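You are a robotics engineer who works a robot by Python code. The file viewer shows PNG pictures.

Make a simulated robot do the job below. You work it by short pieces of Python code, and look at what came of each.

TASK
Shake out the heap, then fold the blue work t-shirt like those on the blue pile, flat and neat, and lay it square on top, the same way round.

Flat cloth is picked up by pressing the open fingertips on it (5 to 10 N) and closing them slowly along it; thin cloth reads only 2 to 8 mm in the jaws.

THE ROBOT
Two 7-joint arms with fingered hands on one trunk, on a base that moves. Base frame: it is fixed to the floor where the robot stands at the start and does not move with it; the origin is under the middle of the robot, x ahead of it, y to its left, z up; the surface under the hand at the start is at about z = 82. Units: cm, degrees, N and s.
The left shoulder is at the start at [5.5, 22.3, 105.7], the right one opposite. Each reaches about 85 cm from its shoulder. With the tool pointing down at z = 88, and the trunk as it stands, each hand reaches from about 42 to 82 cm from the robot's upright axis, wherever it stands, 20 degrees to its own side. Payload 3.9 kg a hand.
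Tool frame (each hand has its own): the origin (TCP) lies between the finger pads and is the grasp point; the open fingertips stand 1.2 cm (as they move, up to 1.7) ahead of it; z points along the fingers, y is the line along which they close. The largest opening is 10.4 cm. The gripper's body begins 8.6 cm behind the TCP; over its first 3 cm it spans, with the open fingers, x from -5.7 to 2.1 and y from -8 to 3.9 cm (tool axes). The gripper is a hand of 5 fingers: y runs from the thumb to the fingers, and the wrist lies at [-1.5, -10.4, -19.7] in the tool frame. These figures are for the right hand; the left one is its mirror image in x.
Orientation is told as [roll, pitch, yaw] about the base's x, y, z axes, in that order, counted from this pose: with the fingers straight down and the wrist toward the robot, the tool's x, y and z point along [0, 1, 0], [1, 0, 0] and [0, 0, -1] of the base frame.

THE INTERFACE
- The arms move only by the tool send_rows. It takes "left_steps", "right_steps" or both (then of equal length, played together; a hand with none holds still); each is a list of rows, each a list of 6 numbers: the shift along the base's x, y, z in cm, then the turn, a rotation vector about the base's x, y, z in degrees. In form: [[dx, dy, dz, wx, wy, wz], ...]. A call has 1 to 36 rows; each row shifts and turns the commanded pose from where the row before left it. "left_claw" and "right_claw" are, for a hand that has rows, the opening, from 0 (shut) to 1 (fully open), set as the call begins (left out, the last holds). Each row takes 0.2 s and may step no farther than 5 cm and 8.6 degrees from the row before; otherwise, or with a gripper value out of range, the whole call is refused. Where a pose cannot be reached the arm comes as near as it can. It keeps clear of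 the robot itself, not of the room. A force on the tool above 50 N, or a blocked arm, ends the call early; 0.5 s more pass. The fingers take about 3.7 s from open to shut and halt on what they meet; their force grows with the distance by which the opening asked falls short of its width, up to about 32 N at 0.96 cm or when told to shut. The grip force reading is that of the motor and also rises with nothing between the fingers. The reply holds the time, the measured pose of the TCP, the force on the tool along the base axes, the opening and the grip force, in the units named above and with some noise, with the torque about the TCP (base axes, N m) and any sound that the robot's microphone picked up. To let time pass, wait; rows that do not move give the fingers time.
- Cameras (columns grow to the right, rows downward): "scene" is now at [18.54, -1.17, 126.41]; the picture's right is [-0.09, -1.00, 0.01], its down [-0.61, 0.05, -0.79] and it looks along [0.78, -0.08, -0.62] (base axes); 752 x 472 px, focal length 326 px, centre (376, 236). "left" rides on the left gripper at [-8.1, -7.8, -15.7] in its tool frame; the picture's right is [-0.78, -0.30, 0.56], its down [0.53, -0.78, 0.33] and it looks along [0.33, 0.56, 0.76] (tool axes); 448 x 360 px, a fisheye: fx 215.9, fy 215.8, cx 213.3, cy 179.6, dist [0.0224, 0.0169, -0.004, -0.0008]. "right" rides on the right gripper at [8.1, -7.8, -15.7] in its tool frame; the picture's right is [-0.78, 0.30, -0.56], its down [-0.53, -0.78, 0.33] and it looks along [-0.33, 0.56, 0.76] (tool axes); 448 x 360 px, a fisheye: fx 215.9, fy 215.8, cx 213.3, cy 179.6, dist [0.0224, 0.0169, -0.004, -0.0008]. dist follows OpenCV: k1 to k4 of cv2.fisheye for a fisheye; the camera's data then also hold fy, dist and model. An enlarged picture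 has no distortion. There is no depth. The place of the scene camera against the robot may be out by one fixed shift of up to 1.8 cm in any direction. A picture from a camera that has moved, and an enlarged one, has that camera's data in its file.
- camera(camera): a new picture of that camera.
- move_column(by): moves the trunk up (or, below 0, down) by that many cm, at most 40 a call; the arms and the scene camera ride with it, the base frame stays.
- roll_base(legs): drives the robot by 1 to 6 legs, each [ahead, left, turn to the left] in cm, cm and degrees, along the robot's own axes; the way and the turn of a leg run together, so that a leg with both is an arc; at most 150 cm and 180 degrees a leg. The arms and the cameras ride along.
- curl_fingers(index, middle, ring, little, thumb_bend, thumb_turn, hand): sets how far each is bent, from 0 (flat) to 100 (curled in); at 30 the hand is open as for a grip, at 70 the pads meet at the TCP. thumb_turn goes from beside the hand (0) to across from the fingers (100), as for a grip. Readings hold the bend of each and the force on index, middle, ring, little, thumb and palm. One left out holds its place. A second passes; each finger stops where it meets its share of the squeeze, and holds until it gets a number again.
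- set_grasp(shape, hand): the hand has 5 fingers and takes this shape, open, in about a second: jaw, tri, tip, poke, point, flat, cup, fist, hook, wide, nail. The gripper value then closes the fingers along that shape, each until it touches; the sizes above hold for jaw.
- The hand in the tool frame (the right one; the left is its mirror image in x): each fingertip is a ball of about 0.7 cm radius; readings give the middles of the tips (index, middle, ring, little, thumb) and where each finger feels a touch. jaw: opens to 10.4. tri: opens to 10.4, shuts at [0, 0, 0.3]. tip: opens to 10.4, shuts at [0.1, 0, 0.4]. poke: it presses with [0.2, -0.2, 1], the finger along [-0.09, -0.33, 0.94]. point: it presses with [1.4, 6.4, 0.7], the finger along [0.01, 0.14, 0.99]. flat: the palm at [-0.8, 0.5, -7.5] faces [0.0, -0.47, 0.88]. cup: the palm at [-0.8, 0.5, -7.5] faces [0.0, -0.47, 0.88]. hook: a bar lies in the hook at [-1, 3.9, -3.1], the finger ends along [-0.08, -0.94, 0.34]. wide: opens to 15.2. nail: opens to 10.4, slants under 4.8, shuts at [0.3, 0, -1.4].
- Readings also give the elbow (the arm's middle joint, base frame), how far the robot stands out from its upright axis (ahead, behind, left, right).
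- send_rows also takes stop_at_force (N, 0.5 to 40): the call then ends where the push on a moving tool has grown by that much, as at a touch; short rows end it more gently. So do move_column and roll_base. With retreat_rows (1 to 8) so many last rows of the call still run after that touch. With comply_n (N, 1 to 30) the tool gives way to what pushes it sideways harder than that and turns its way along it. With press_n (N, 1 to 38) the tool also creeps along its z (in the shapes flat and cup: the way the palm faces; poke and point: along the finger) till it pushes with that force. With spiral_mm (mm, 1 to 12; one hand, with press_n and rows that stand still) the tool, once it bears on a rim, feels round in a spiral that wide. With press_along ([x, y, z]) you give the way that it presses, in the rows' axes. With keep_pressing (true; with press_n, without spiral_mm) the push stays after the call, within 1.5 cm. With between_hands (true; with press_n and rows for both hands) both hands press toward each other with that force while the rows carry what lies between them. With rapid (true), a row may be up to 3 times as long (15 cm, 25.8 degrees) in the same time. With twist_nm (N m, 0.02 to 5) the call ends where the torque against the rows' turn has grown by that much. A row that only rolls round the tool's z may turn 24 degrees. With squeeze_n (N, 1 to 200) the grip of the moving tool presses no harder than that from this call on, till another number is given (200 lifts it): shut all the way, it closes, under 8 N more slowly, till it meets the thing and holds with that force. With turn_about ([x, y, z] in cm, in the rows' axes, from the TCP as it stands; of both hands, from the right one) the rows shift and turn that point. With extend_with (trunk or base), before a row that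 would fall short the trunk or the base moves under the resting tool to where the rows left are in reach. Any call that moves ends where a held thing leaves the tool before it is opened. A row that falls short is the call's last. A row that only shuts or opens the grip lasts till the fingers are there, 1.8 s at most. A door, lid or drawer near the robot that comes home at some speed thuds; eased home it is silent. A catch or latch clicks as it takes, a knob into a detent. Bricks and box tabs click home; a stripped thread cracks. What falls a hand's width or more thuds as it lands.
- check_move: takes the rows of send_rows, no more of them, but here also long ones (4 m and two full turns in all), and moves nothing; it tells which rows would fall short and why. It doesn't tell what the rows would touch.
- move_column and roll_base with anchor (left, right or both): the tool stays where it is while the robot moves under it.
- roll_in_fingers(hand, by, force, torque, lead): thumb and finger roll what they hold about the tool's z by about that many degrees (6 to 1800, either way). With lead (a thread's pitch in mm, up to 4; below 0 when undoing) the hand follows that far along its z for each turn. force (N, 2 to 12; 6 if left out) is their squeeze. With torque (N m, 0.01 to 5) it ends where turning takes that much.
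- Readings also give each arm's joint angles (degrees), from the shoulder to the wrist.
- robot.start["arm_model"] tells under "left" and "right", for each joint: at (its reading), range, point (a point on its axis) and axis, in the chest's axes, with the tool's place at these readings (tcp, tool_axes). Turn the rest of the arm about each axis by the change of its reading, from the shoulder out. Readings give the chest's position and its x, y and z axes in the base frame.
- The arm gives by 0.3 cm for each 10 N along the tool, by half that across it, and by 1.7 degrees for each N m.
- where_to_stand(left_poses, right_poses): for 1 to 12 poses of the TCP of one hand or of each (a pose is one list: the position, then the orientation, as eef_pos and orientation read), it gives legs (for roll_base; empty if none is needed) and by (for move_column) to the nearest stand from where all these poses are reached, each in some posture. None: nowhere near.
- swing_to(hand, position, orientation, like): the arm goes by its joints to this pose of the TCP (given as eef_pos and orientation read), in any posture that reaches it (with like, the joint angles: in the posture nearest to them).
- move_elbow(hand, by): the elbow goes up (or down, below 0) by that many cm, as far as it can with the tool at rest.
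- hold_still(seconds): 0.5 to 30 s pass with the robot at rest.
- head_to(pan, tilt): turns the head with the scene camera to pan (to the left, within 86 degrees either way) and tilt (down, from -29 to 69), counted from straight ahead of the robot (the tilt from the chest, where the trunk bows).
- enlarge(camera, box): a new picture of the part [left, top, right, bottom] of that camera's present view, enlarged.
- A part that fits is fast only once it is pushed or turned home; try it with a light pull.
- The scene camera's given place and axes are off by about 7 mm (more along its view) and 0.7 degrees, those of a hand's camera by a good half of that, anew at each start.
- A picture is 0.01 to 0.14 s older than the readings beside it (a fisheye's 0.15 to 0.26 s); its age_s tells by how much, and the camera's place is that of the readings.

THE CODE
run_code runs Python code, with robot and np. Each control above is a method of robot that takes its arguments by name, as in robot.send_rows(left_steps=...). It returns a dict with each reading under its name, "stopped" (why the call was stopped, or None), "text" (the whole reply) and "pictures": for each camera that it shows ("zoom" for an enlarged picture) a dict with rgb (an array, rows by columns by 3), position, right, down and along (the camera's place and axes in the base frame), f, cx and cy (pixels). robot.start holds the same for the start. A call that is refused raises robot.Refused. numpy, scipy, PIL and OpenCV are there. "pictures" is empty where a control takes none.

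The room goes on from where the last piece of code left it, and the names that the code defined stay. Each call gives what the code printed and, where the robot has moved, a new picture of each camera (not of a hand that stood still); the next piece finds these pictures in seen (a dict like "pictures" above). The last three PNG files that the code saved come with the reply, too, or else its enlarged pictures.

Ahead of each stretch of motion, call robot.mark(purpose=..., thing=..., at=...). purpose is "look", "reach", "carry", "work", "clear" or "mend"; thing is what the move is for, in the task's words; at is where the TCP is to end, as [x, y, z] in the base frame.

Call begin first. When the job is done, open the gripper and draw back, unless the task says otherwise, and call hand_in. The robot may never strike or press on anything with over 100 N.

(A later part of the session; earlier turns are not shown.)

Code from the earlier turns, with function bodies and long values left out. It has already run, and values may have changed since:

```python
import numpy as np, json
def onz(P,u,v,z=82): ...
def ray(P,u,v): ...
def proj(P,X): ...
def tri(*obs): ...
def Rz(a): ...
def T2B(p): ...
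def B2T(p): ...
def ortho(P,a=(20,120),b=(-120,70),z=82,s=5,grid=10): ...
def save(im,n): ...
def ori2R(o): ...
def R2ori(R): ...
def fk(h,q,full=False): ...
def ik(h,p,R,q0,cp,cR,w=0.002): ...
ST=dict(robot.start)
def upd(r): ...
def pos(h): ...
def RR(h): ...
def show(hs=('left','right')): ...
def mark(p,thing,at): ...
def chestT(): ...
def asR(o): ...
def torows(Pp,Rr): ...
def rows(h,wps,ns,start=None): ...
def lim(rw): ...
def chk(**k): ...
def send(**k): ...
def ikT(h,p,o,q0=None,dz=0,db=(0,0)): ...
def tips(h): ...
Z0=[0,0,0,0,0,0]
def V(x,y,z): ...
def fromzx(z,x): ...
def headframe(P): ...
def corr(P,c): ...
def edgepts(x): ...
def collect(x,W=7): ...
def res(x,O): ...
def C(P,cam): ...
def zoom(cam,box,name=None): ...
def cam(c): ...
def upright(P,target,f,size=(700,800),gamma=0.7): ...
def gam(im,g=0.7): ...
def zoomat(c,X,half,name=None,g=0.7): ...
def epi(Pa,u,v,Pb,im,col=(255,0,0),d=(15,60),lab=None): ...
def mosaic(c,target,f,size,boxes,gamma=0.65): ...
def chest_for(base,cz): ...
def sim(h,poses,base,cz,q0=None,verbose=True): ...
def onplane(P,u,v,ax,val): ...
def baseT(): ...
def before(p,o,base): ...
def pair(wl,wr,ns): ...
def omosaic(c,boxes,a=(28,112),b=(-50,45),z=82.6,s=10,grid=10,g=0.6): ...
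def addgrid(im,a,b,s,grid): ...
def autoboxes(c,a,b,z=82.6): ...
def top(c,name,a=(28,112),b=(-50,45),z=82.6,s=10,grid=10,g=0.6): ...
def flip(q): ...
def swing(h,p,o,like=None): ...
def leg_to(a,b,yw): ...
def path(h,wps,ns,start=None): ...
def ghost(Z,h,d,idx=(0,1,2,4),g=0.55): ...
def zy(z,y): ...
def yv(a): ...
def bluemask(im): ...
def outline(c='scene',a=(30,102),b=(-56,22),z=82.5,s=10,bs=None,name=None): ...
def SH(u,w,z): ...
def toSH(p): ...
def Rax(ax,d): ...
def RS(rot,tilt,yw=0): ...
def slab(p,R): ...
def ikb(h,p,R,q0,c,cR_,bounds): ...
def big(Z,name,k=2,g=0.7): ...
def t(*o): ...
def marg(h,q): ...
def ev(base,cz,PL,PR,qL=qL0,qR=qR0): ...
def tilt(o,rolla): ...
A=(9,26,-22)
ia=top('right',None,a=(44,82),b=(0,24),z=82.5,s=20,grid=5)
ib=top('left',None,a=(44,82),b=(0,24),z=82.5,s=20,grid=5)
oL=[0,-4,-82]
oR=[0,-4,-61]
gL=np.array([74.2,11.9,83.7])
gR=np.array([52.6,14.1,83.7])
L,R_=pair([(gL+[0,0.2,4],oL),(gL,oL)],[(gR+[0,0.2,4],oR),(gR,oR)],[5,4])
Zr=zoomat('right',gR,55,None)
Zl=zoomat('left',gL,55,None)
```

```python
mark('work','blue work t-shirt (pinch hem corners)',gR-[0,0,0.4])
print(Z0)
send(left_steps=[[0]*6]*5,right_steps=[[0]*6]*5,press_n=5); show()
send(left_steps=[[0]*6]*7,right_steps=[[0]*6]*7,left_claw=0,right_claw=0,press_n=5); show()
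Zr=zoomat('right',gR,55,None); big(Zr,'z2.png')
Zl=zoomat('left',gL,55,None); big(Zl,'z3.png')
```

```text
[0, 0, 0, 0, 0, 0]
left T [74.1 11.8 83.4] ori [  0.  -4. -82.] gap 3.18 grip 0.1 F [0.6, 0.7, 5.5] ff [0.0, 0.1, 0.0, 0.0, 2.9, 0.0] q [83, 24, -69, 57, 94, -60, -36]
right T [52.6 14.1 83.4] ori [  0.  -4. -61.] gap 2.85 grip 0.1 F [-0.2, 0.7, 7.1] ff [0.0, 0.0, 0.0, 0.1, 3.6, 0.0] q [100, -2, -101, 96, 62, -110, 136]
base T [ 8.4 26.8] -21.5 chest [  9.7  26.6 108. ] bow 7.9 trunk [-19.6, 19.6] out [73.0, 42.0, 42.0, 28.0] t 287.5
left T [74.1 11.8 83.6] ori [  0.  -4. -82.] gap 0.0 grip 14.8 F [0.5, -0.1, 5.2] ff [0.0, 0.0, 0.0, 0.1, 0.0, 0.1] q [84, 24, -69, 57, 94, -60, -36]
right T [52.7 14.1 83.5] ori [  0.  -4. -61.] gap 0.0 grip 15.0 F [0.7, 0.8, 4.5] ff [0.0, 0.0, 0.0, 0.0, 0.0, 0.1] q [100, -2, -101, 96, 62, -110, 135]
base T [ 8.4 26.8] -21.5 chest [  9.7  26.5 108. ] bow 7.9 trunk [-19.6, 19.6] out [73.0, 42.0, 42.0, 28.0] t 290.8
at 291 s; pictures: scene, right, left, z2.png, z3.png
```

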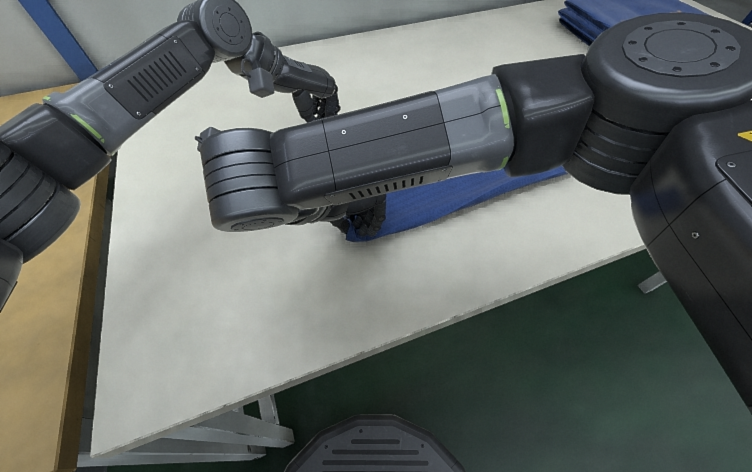

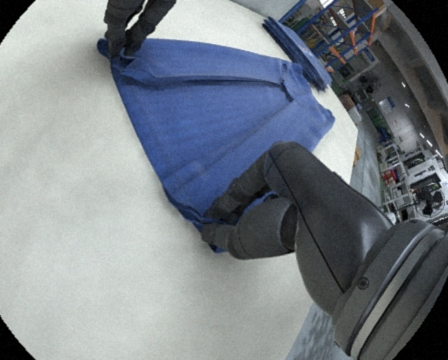

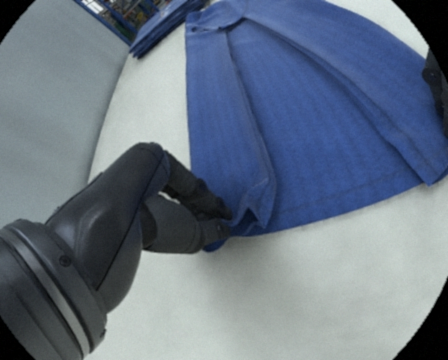

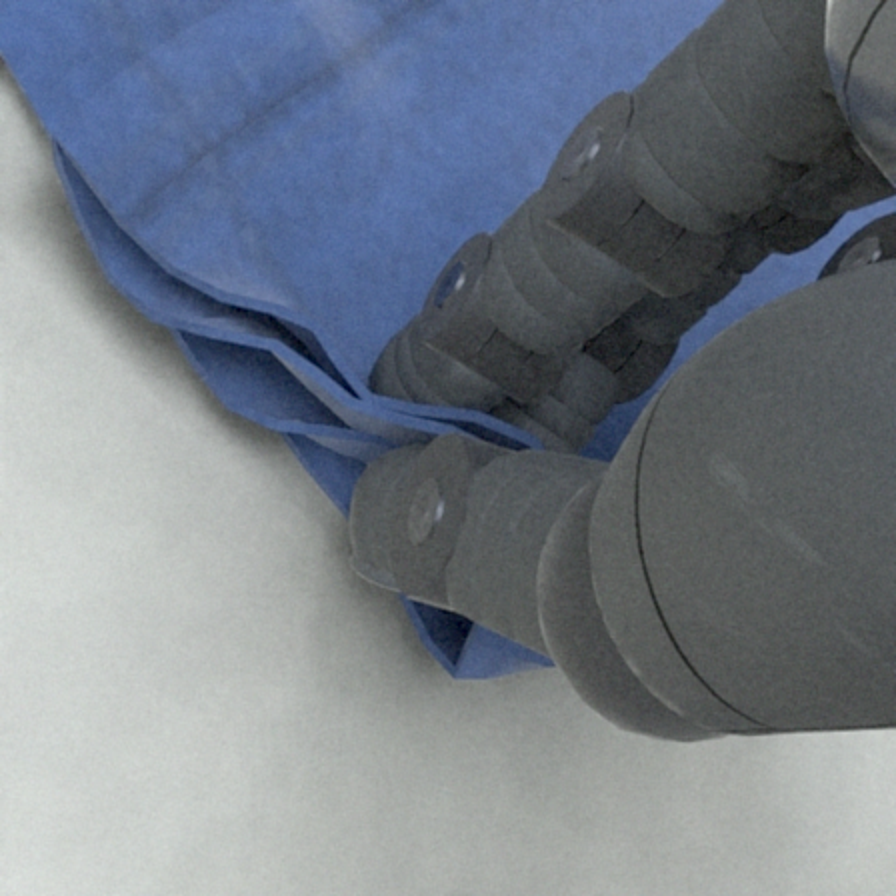

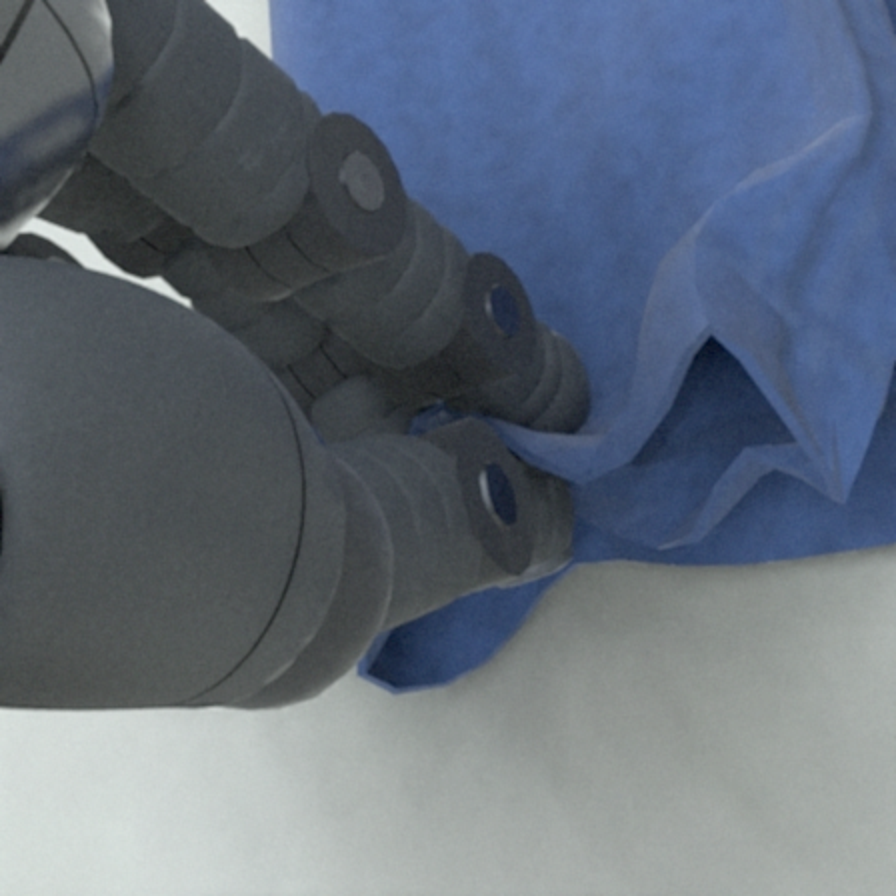

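```python
pl0=pos('left'); pr0=pos('right')
mark('work','blue work t-shirt (fold hem over collar)',pr0+[0,0,5])
L,R_=pair([(pl0+[0,0,5],[0,-6,-80])],[(pr0+[0,0,5],[0,-6,-58])],[5])
send(left_steps=L,right_steps=R_); show()
Zr=zoomat('right',pos('right')+[3,0,-1],75,None); big(Zr,'z2.png')
Zl=zoomat('left',pos('left')+[-3,0,-1],75,None); big(Zl,'z3.png')
Zs=zoomat('scene',pos('right'),40,'z1.png')
```

```text
left T [74.1 11.8 88.3] ori [ -0.  -5. -80.] gap 0.0 grip 15.3 F [0.5, 0.2, 0.3] ff [0.1, 0.0, 0.0, 0.0, 0.1, 0.1] q [87, 26, -68, 61, 93, -62, -30]
right T [52.6 14.1 88.2] ori [  0.  -6. -58.] gap 0.0 grip 15.0 F [0.2, 0.6, -0.2] ff [0.0, 0.0, 0.1, 0.0, 0.0, 0.0] q [108, -2, -100, 99, 68, -109, 134]
base T [ 8.3 26.8] -21.5 chest [  9.8  26.5 107.9] bow 8.0 trunk [-19.6, 19.6] out [73.0, 42.0, 43.0, 28.0] t 292.3
at 293 s; pictures: scene, right, left, z2.png, z3.png, z1.png
```

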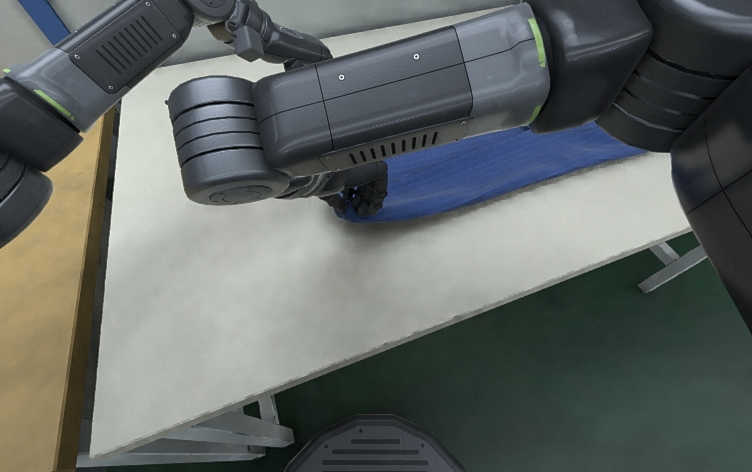

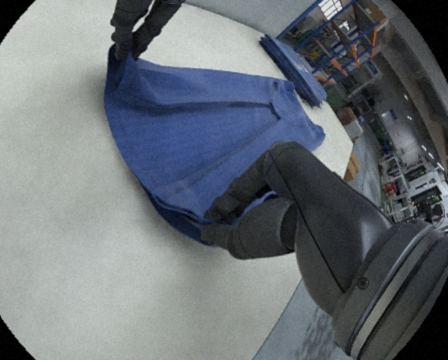

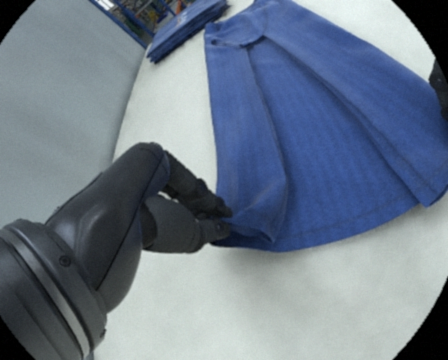

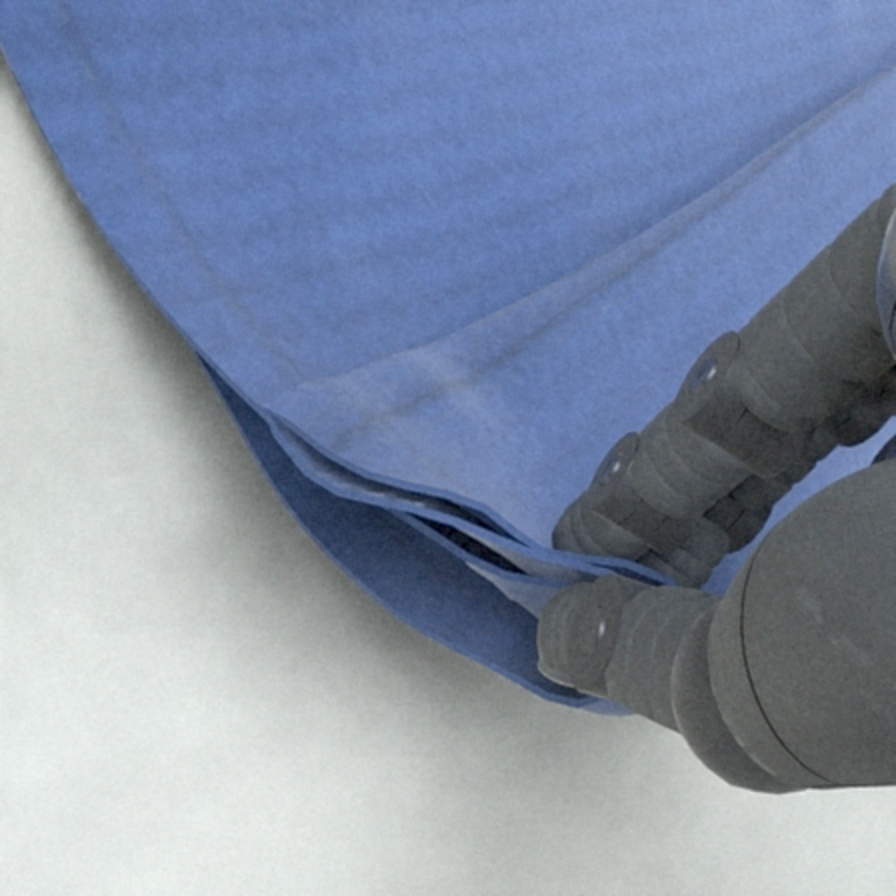

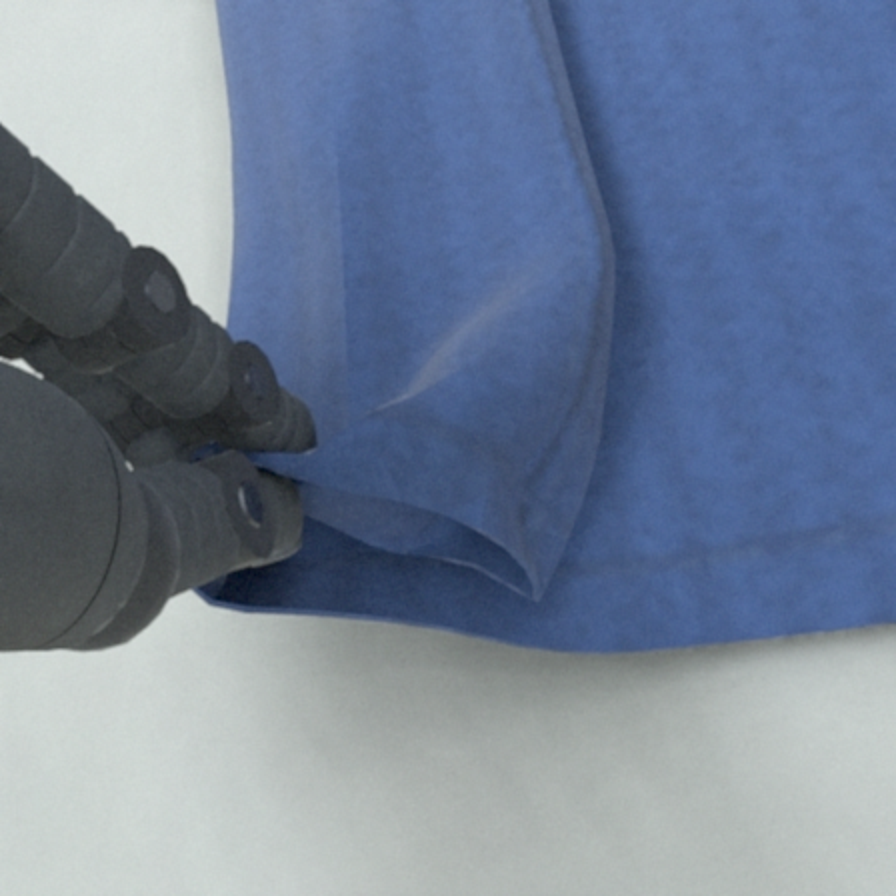

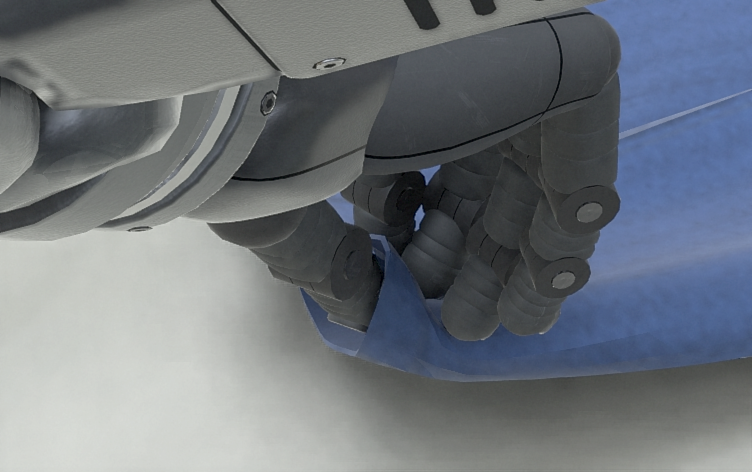

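```python
L,R_=pair([(pl0+[0.1,-1.2,13],[0,-7,-77]),(pl0+[0.1,-5.5,20.5],[0,-5,-74])],[(pr0+[-0.1,-1.6,13],[0,-7,-54]),(pr0+[-0.2,-6.3,20.5],[0,-5,-50])],[5,6])
chk(left_steps=L,right_steps=R_)
```

```text
left_steps (np.float64(1.9), np.float64(0.7), 11)
right_steps (np.float64(1.9), np.float64(0.9), 11)
every row is in reach
left fingertips at the last pose, as now bent (base frame): [[67.3, 30.0, 103.6], [68.8, 31.1, 103.6], [70.0, 32.5, 103.9], [71.3, 33.2, 105.2], [67.4, 31.3, 103.5]]
right fingertips at the last pose, as now bent (base frame): [[47.4, 24.9, 103.6], [46.7, 23.7, 103.7], [45.3, 22.6, 104.0], [44.6, 21.2, 105.2], [45.9, 25.3, 103.6]]
at 293 s; pictures: scene
```

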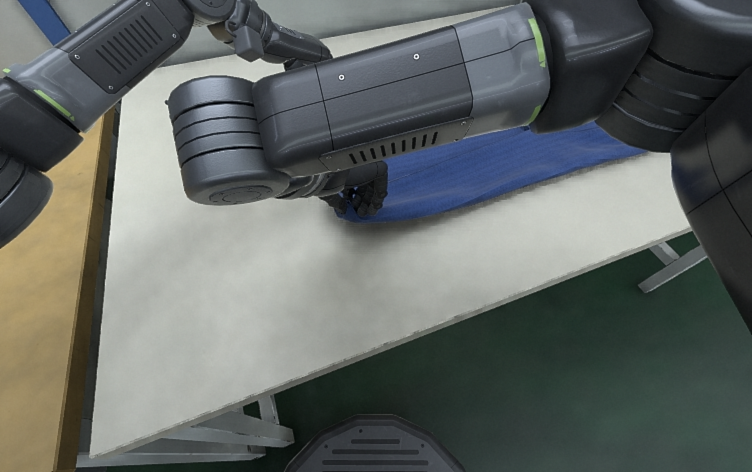

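```python
mark('work','blue work t-shirt (fold hem over collar)',pr0+[-0.2,-6.3,20.5])
send(left_steps=L,right_steps=R_); show()
Zr=zoomat('right',pos('right')+[8,0,-6],130,None); big(Zr,'z2.png')
Zl=zoomat('left',pos('left')+[-8,0,-6],130,None); big(Zl,'z3.png')
top('scene','top1.png',a=(35,95),b=(-65,25),z=82.6,s=12)
```

```text
left T [ 74.3   6.3 104. ] ori [  0.  -5. -74.] gap 0.0 grip 14.5 F [0.2, -0.1, -0.1] ff [0.0, 0.0, 0.0, 0.1, 0.1, 0.1] q [104, 14, -67, 46, 91, -72, -20]
right T [ 52.4   7.8 104. ] ori [  0.  -5. -50.] gap 0.0 grip 14.9 F [0.1, 0.7, -0.4] ff [0.1, 0.0, 0.1, 0.0, 0.1, 0.1] q [130, 12, -97, 102, 83, -102, 113]
base T [ 8.4 26.8] -21.5 chest [  9.8  26.4 107.8] bow 8.1 trunk [-19.6, 19.6] out [74.0, 42.0, 36.0, 33.0] t 296.5
at 301 s; pictures: scene, right, left, z2.png, z3.png, top1.png
```

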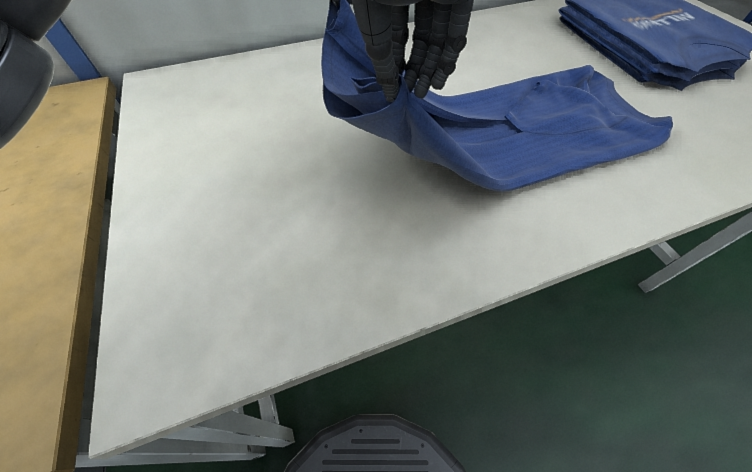

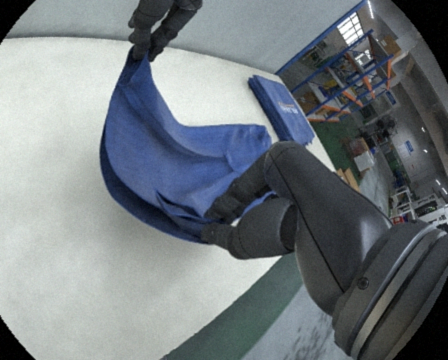

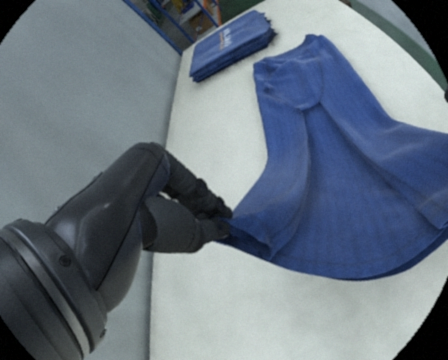

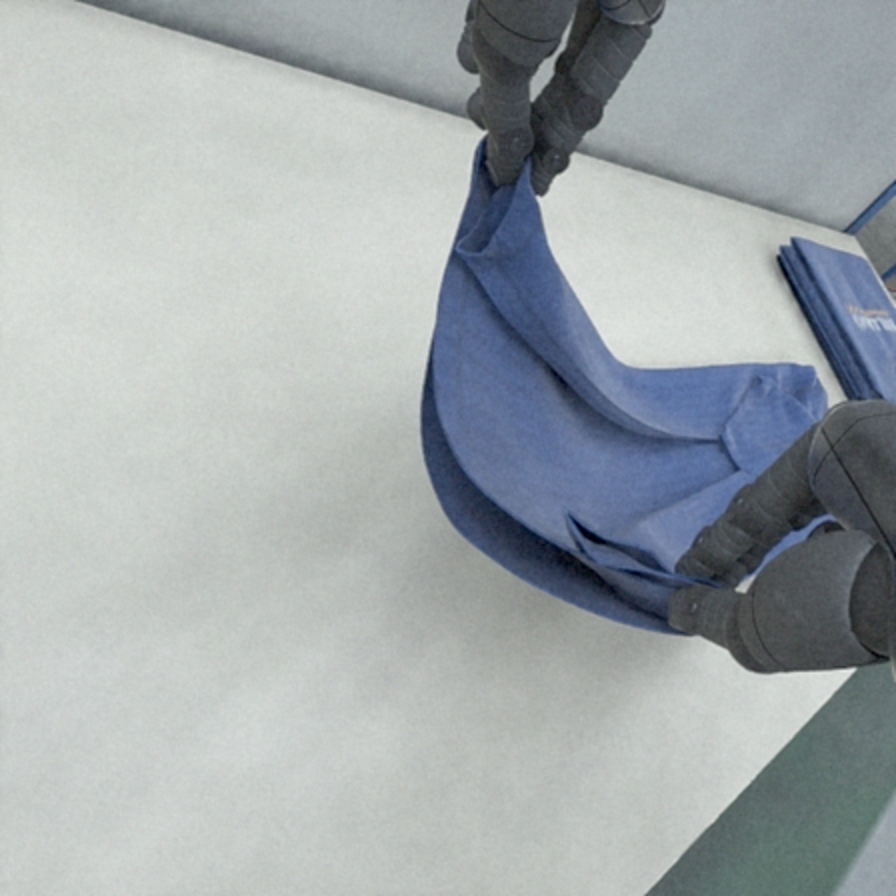

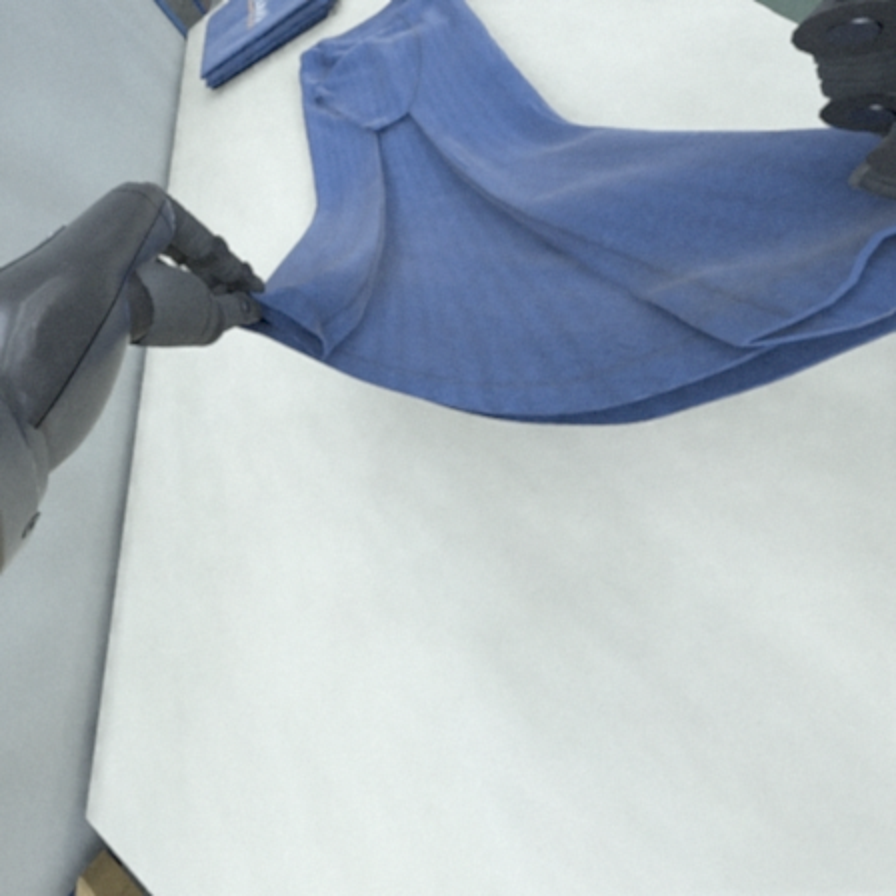

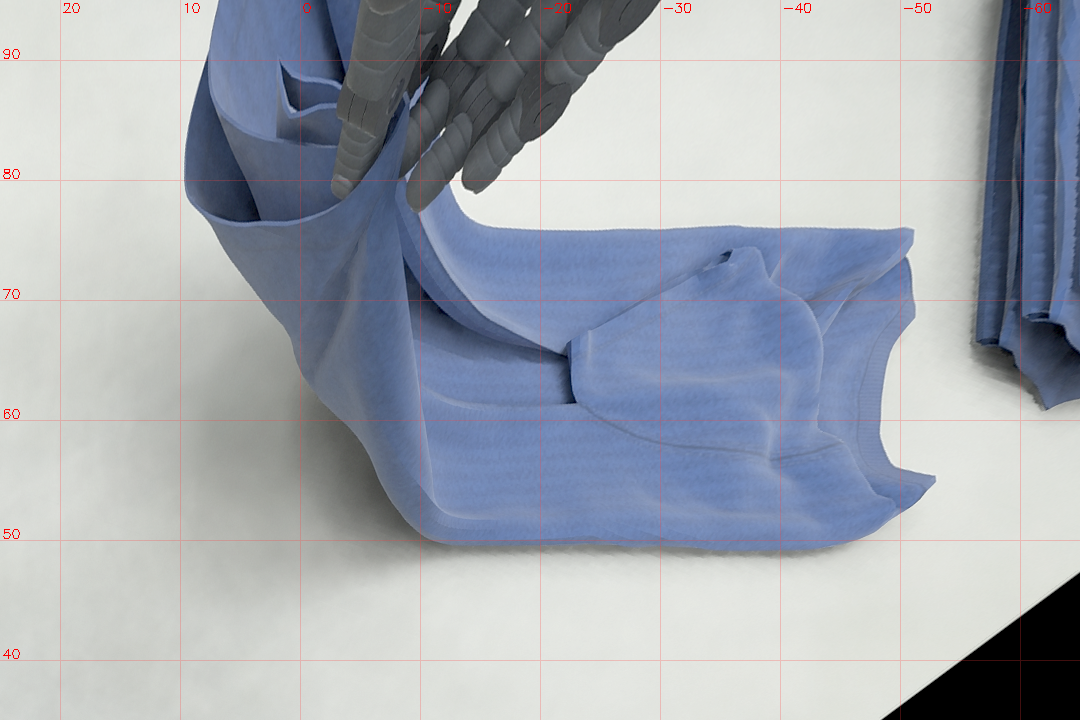

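```python
L,R_=pair([((75.6,5.6,105),[0,-5,-72])],[((51.2,4.8,105),[0,-5,-50])],[4])
chk(left_steps=L,right_steps=R_)
qL=np.array(ST['left_joint angles']); qR=np.array(ST['right_joint angles'])
PL2=[((75.4,-31,105),[0,-5,-72]),((75.2,-41,96),tilt([0,0,-75],10)),((75,-46,84.5),tilt([0,0,-78],22)),((73,-49,83.3),[0,0,-80])]
PR2=[((51,-32,105),[0,-5,-50]),((51,-42,96),tilt([0,0,-60],10)),((51,-46.5,84.5),tilt([0,0,-68],22)),((51.5,-47,83.3),[0,0,-85])]
for bs in [(12,-9,-35),(12,-9,-45),(13,-9,-52),(12,-14,-35),(12,-14,-45),(13,-14,-52)]:
    print(bs,ev(bs,108,PL2,PR2,qL,qR))
```

```text
left_steps (np.float64(0.5), np.float64(0.4), 4)
right_steps (np.float64(1.0), np.float64(0.1), 4)
every row is in reach
left fingertips at the last pose, as now bent (base frame): [[68.8, 29.8, 104.6], [70.3, 30.9, 104.6], [71.5, 32.4, 104.9], [72.8, 33.1, 106.2], [68.9, 31.1, 104.6]]
right fingertips at the last pose, as now bent (base frame): [[47.3, 21.7, 104.6], [46.5, 20.5, 104.7], [45.1, 19.3, 105.0], [44.5, 18.0, 106.2], [45.8, 22.1, 104.5]]
(12, -9, -35)  | l 40(j6) 22(j4) X2.7:-7(j4) X0.5:-9(j4) | r 16(j6) 26(j6) 38(j6) 19(j6)
(12, -9, -45)  | l 38(j6) 36(j6) -3(j4) 36(j4) | r 21(j6) 29(j6) 39(j2) 23(j6)
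(13, -9, -52)  | l 37(j6) 35(j6) 30(j4) 51(j4) | r 16(j2) 26(j2) 30(j2) 17(j2)
(12, -14, -35)  | l 39(j6) 36(j6) -7(j4) X2.9:-9(j4) | r 14(j6) 24(j6) 36(j6) 17(j6)
(12, -14, -45)  | l 38(j6) 35(j6) 31(j4) 51(j4) | r 14(j2) 27(j6) 35(j2) 19(j2)
(13, -14, -52)  | l 37(j6) 34(j6) 36(j6) 59(j6) | r 9(j2) 22(j2) 27(j2) 12(j2)
at 301 s; pictures: scene
```

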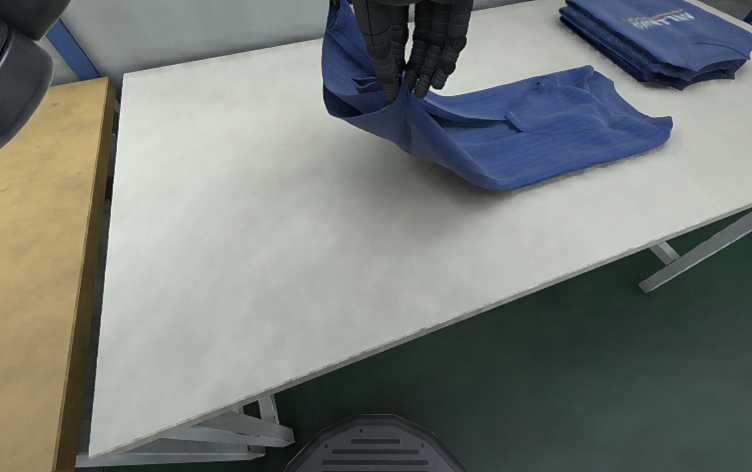

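```python
mark('work','blue work t-shirt (fold hem over collar)',(51,-31,105))
send(left_steps=L,right_steps=R_)
c=baseT()
upd(robot.roll_base(legs=[leg_to(c[0]-0.3,c[1]-35.5,c[2])])); show()
Zr=zoomat('right',pos('right')+[8,8,-12],130,None); big(Zr,'z2.png')
Zl=zoomat('left',pos('left')+[-8,8,-12],130,None); big(Zl,'z3.png')
top('scene','top1.png',a=(35,95),b=(-65,10),z=82.6,s=12)
```

```text
left T [ 74.8 -30.7 105. ] ori [ -0.  -5. -72.] gap 0.0 grip 14.6 F [0.1, -0.1, -0.1] ff [0.0, 0.0, 0.0, 0.0, 0.1, 0.0] q [107, 9, -66, 36, 92, -73, -24]
right T [ 50.5 -31.4 105. ] ori [  0.  -5. -50.] gap 0.0 grip 14.9 F [0.1, 0.9, -0.4] ff [0.0, 0.0, 0.0, 0.0, 0.1, 0.0] q [134, 18, -100, 106, 85, -99, 110]
base T [ 7.8 -9.1] -21.6 chest [  9.1  -9.5 107.9] bow 8.0 trunk [-19.6, 19.5] out [76.0, 42.0, 33.0, 36.0] t 305.1
at 307 s; pictures: scene, right, left, z2.png, z3.png, top1.png
```

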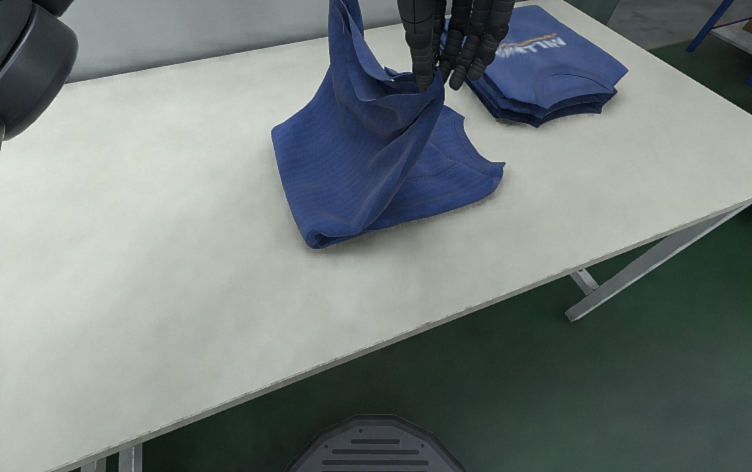

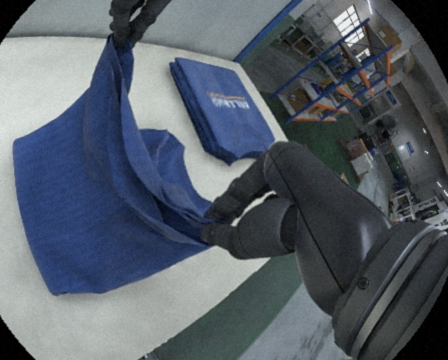

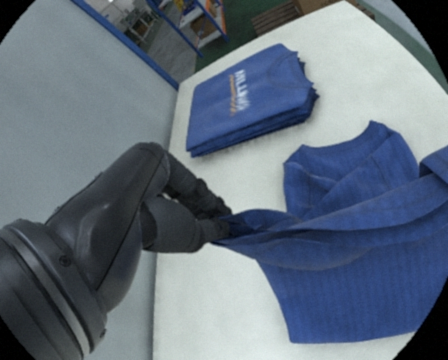

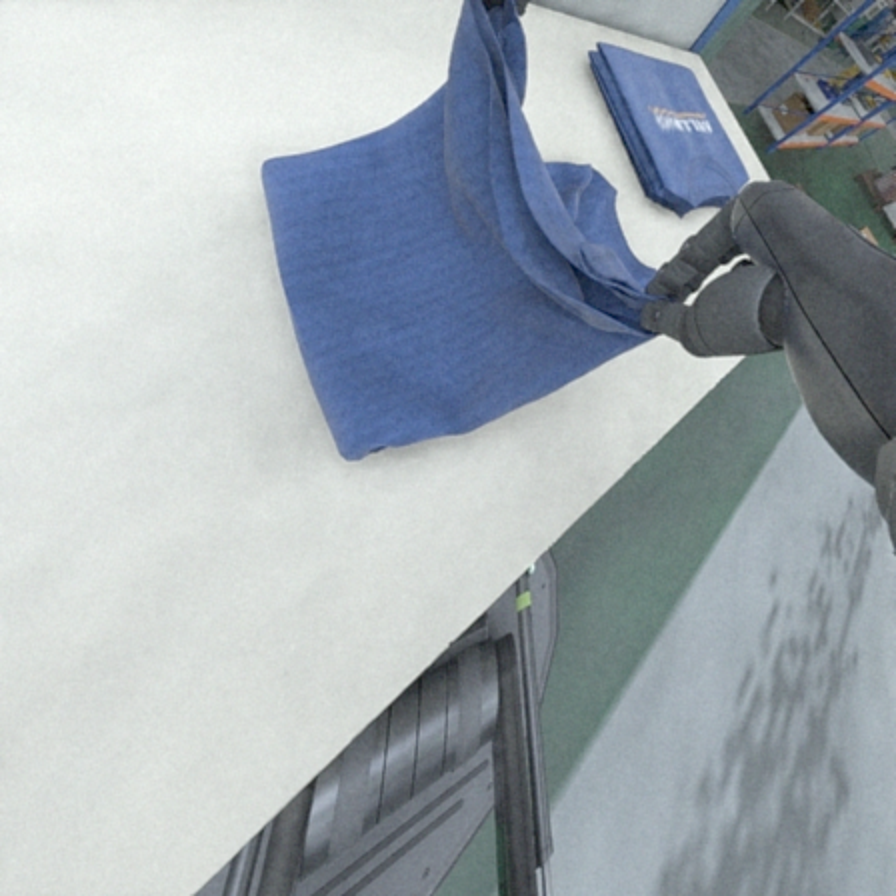

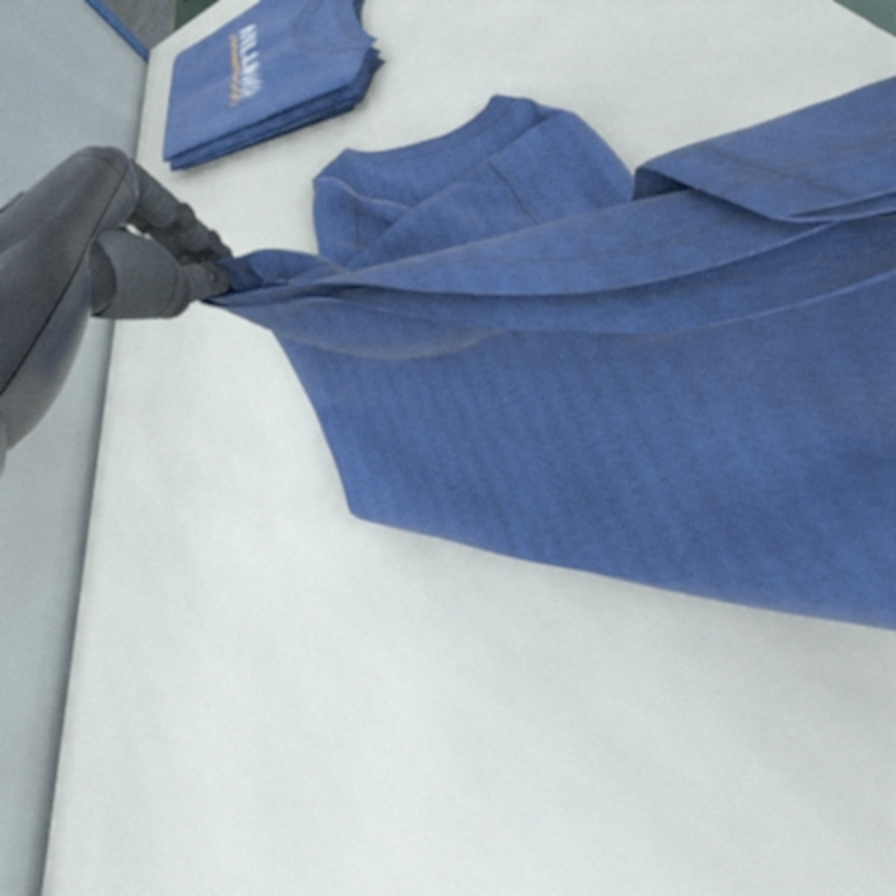

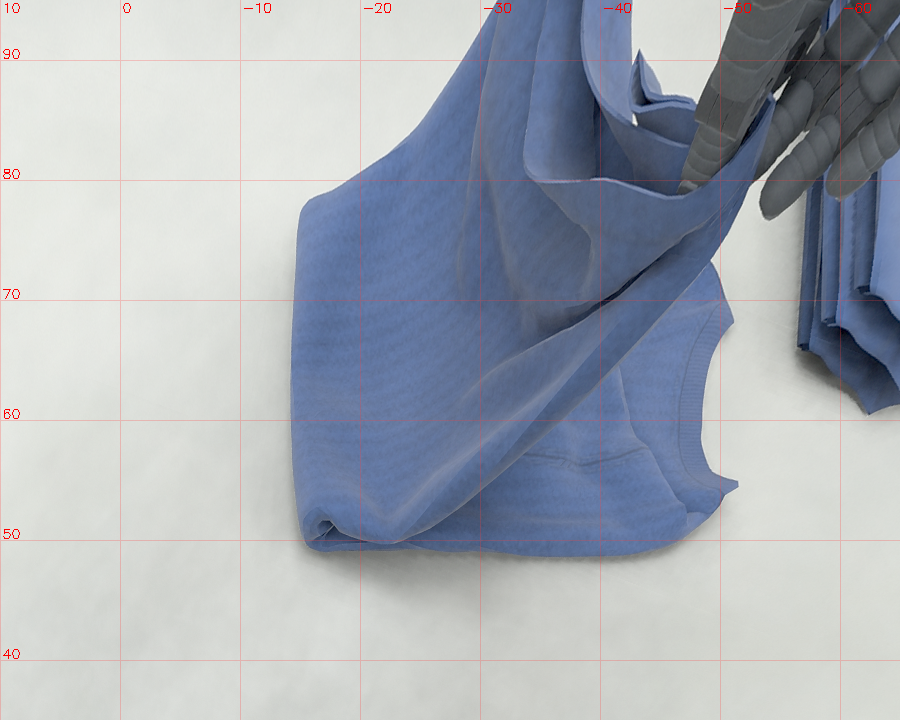

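```python
mark('work','blue work t-shirt (fold hem over collar)',pos('right'))
upd(robot.roll_base(legs=[leg_to(12,-13.5,-46)],anchor='both')); show()
Zr=zoomat('right',(60,-45,83),70,None); big(Zr,'z2.png')
Zl=zoomat('left',(64,-45,83),70,None); big(Zl,'z3.png')
top('scene','top1.png',a=(35,105),b=(-95,0),z=82.6,s=11)
```

```text
left T [ 74.6 -30.7 105. ] ori [ -0.  -5. -73.] gap 0.0 grip 14.9 F [0.6, 0.2, 0.3] ff [0.1, 0.0, 0.0, 0.0, 0.0, 0.0] q [100, 63, -63, 91, 90, -78, 2]
right T [ 50.3 -31.2 105. ] ori [  0.  -5. -50.] gap 0.0 grip 14.5 F [0.4, 0.5, -0.5] ff [0.0, 0.0, 0.0, 0.0, 0.1, 0.1] q [134, -8, -90, 94, 85, -94, 105]
base T [ 12.3 -13.5] -46.4 chest [ 13.  -13.9 107.9] bow 7.9 trunk [-19.6, 19.5] out [60.0, 42.0, 58.0, 28.0] t 310.8
at 311 s; pictures: scene, z2.png, z3.png, top1.png
```

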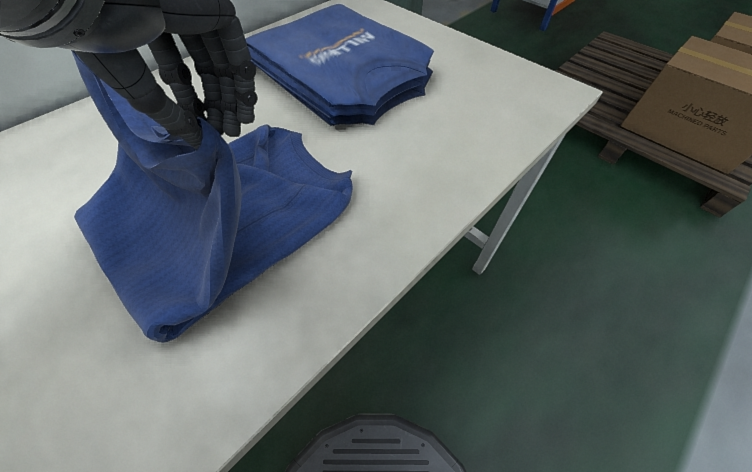

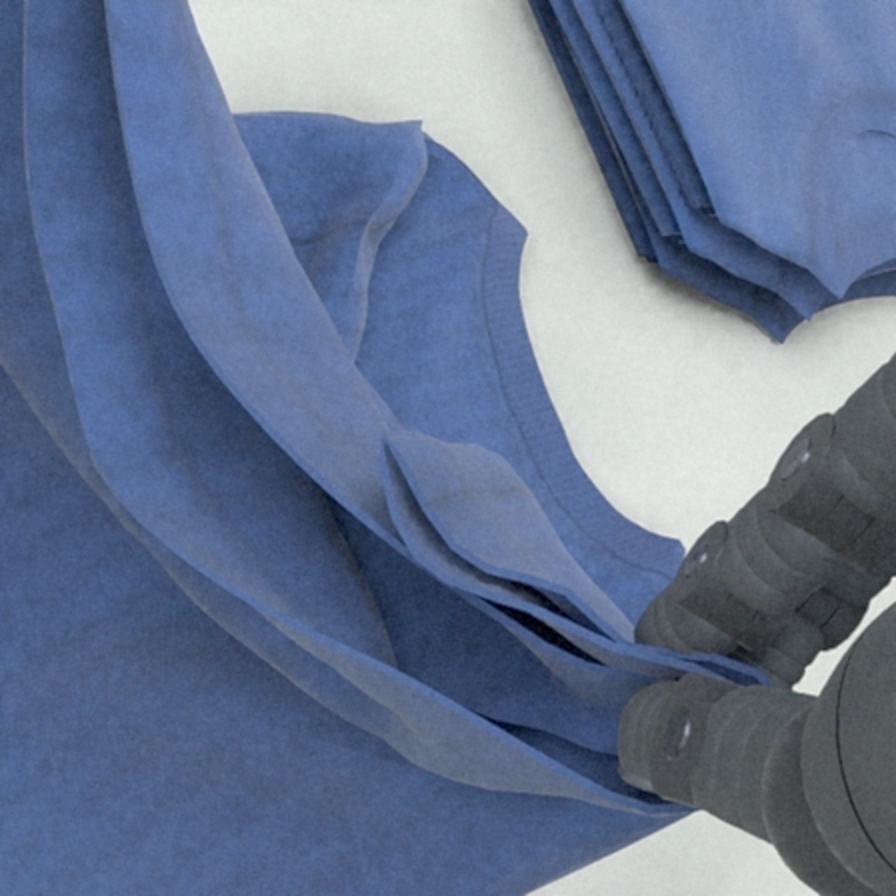

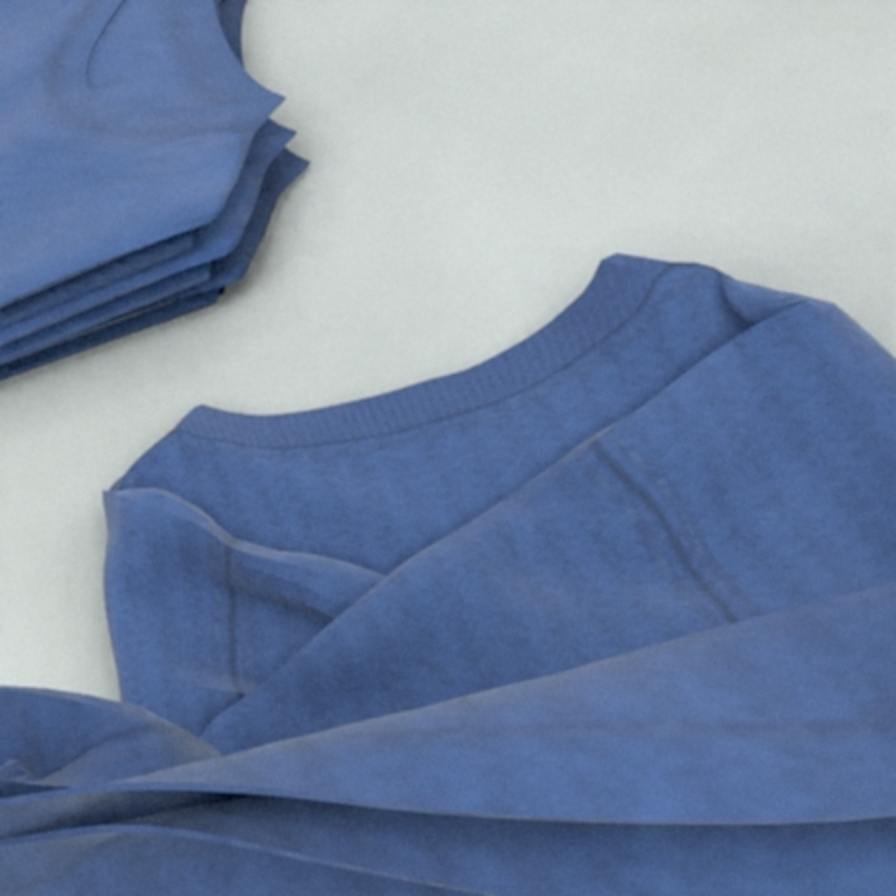

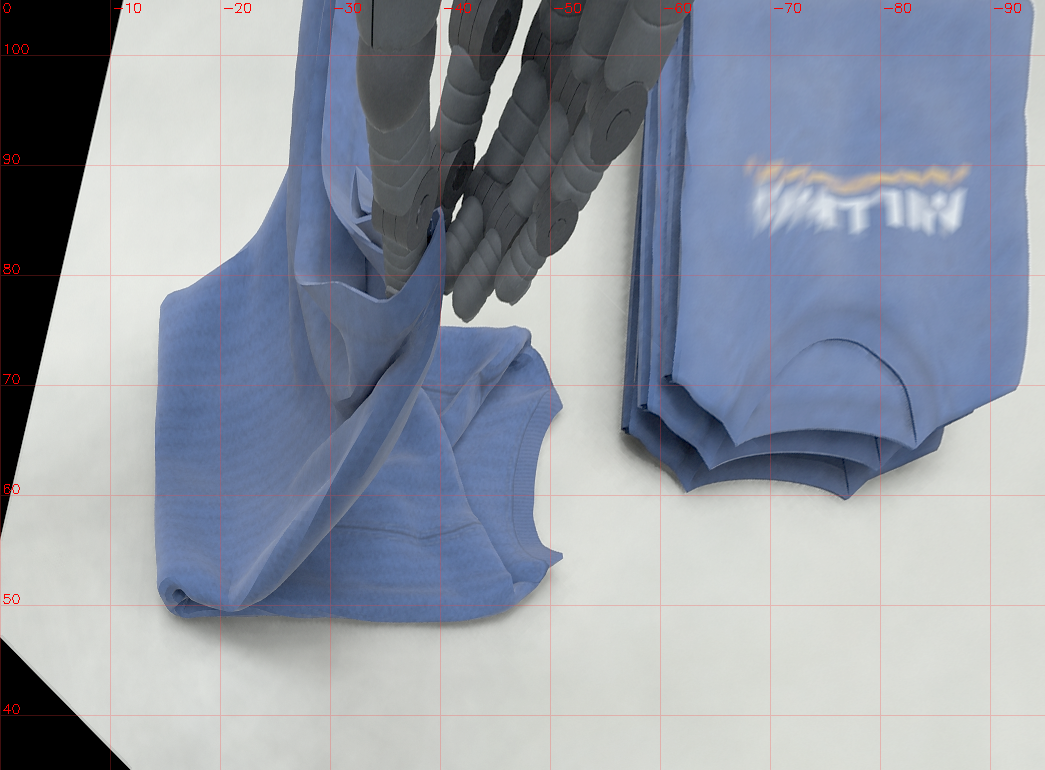

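```python
L,R_=pair([((74.4,-38.5,98.5),tilt([0,0,-75],5)),((74.2,-44.3,88.5),tilt([0,0,-78],20))],
          [((50.2,-38.7,98.5),tilt([0,0,-57],5)),((50.2,-44.4,88.5),tilt([0,0,-66],20))],[6,8])
chk(left_steps=L,right_steps=R_)
r=robot.check_move(left_steps=L,right_steps=R_)
if 'every row is in reach' in r['text']:
    mark('work','blue work t-shirt (fold hem over collar)',(50.2,-44.4,88.5))
    send(left_steps=L,right_steps=R_); show()
    Zr=zoomat('right',(58,-40,85),130,None); big(Zr,'z2.png')
    Zl=zoomat('left',(66,-40,85),130,None); big(Zl,'z3.png')
    top('scene','top1.png',a=(35,95),b=(-65,0),z=83.5,s=13)
```

```text
left_steps (np.float64(1.9), np.float64(1.9), 14)
right_steps (np.float64(1.9), np.float64(2.2), 14)
every row is in reach
left fingertips at the last pose, as now bent (base frame): [[84.1, -17.5, 88.0], [85.7, -16.6, 88.1], [87.1, -15.4, 88.7], [88.7, -15.3, 89.9], [84.4, -16.3, 88.4]]
right fingertips at the last pose, as now bent (base frame): [[62.7, -25.1, 87.9], [61.6, -26.0, 87.8], [60.0, -26.9, 88.1], [59.2, -28.4, 89.0], [61.4, -24.4, 88.4]]
left T [ 74.2 -44.5  88.5] ori [  4.  20. -78.] gap 0.0 grip 15.0 F [0.1, 0.1, -0.1] ff [0.0, 0.0, 0.0, 0.1, 0.0, 0.1] q [96, 29, -77, 55, 80, -81, -8]
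right T [ 50.1 -44.5  88.5] ori [  8.  18. -65.] gap 0.0 grip 15.2 F [0.1, 0.7, -0.1] ff [0.0, 0.0, 0.0, 0.0, 0.0, 0.0] q [111, 10, -100, 93, 82, -78, 107]
base T [ 12.3 -13.5] -46.3 chest [ 13.  -14.2 107.9] bow 8.0 trunk [-19.6, 19.5] out [73.0, 42.0, 44.0, 32.0] t 315.4
at 316 s; pictures: scene, right, left, z2.png, z3.png, top1.png
```

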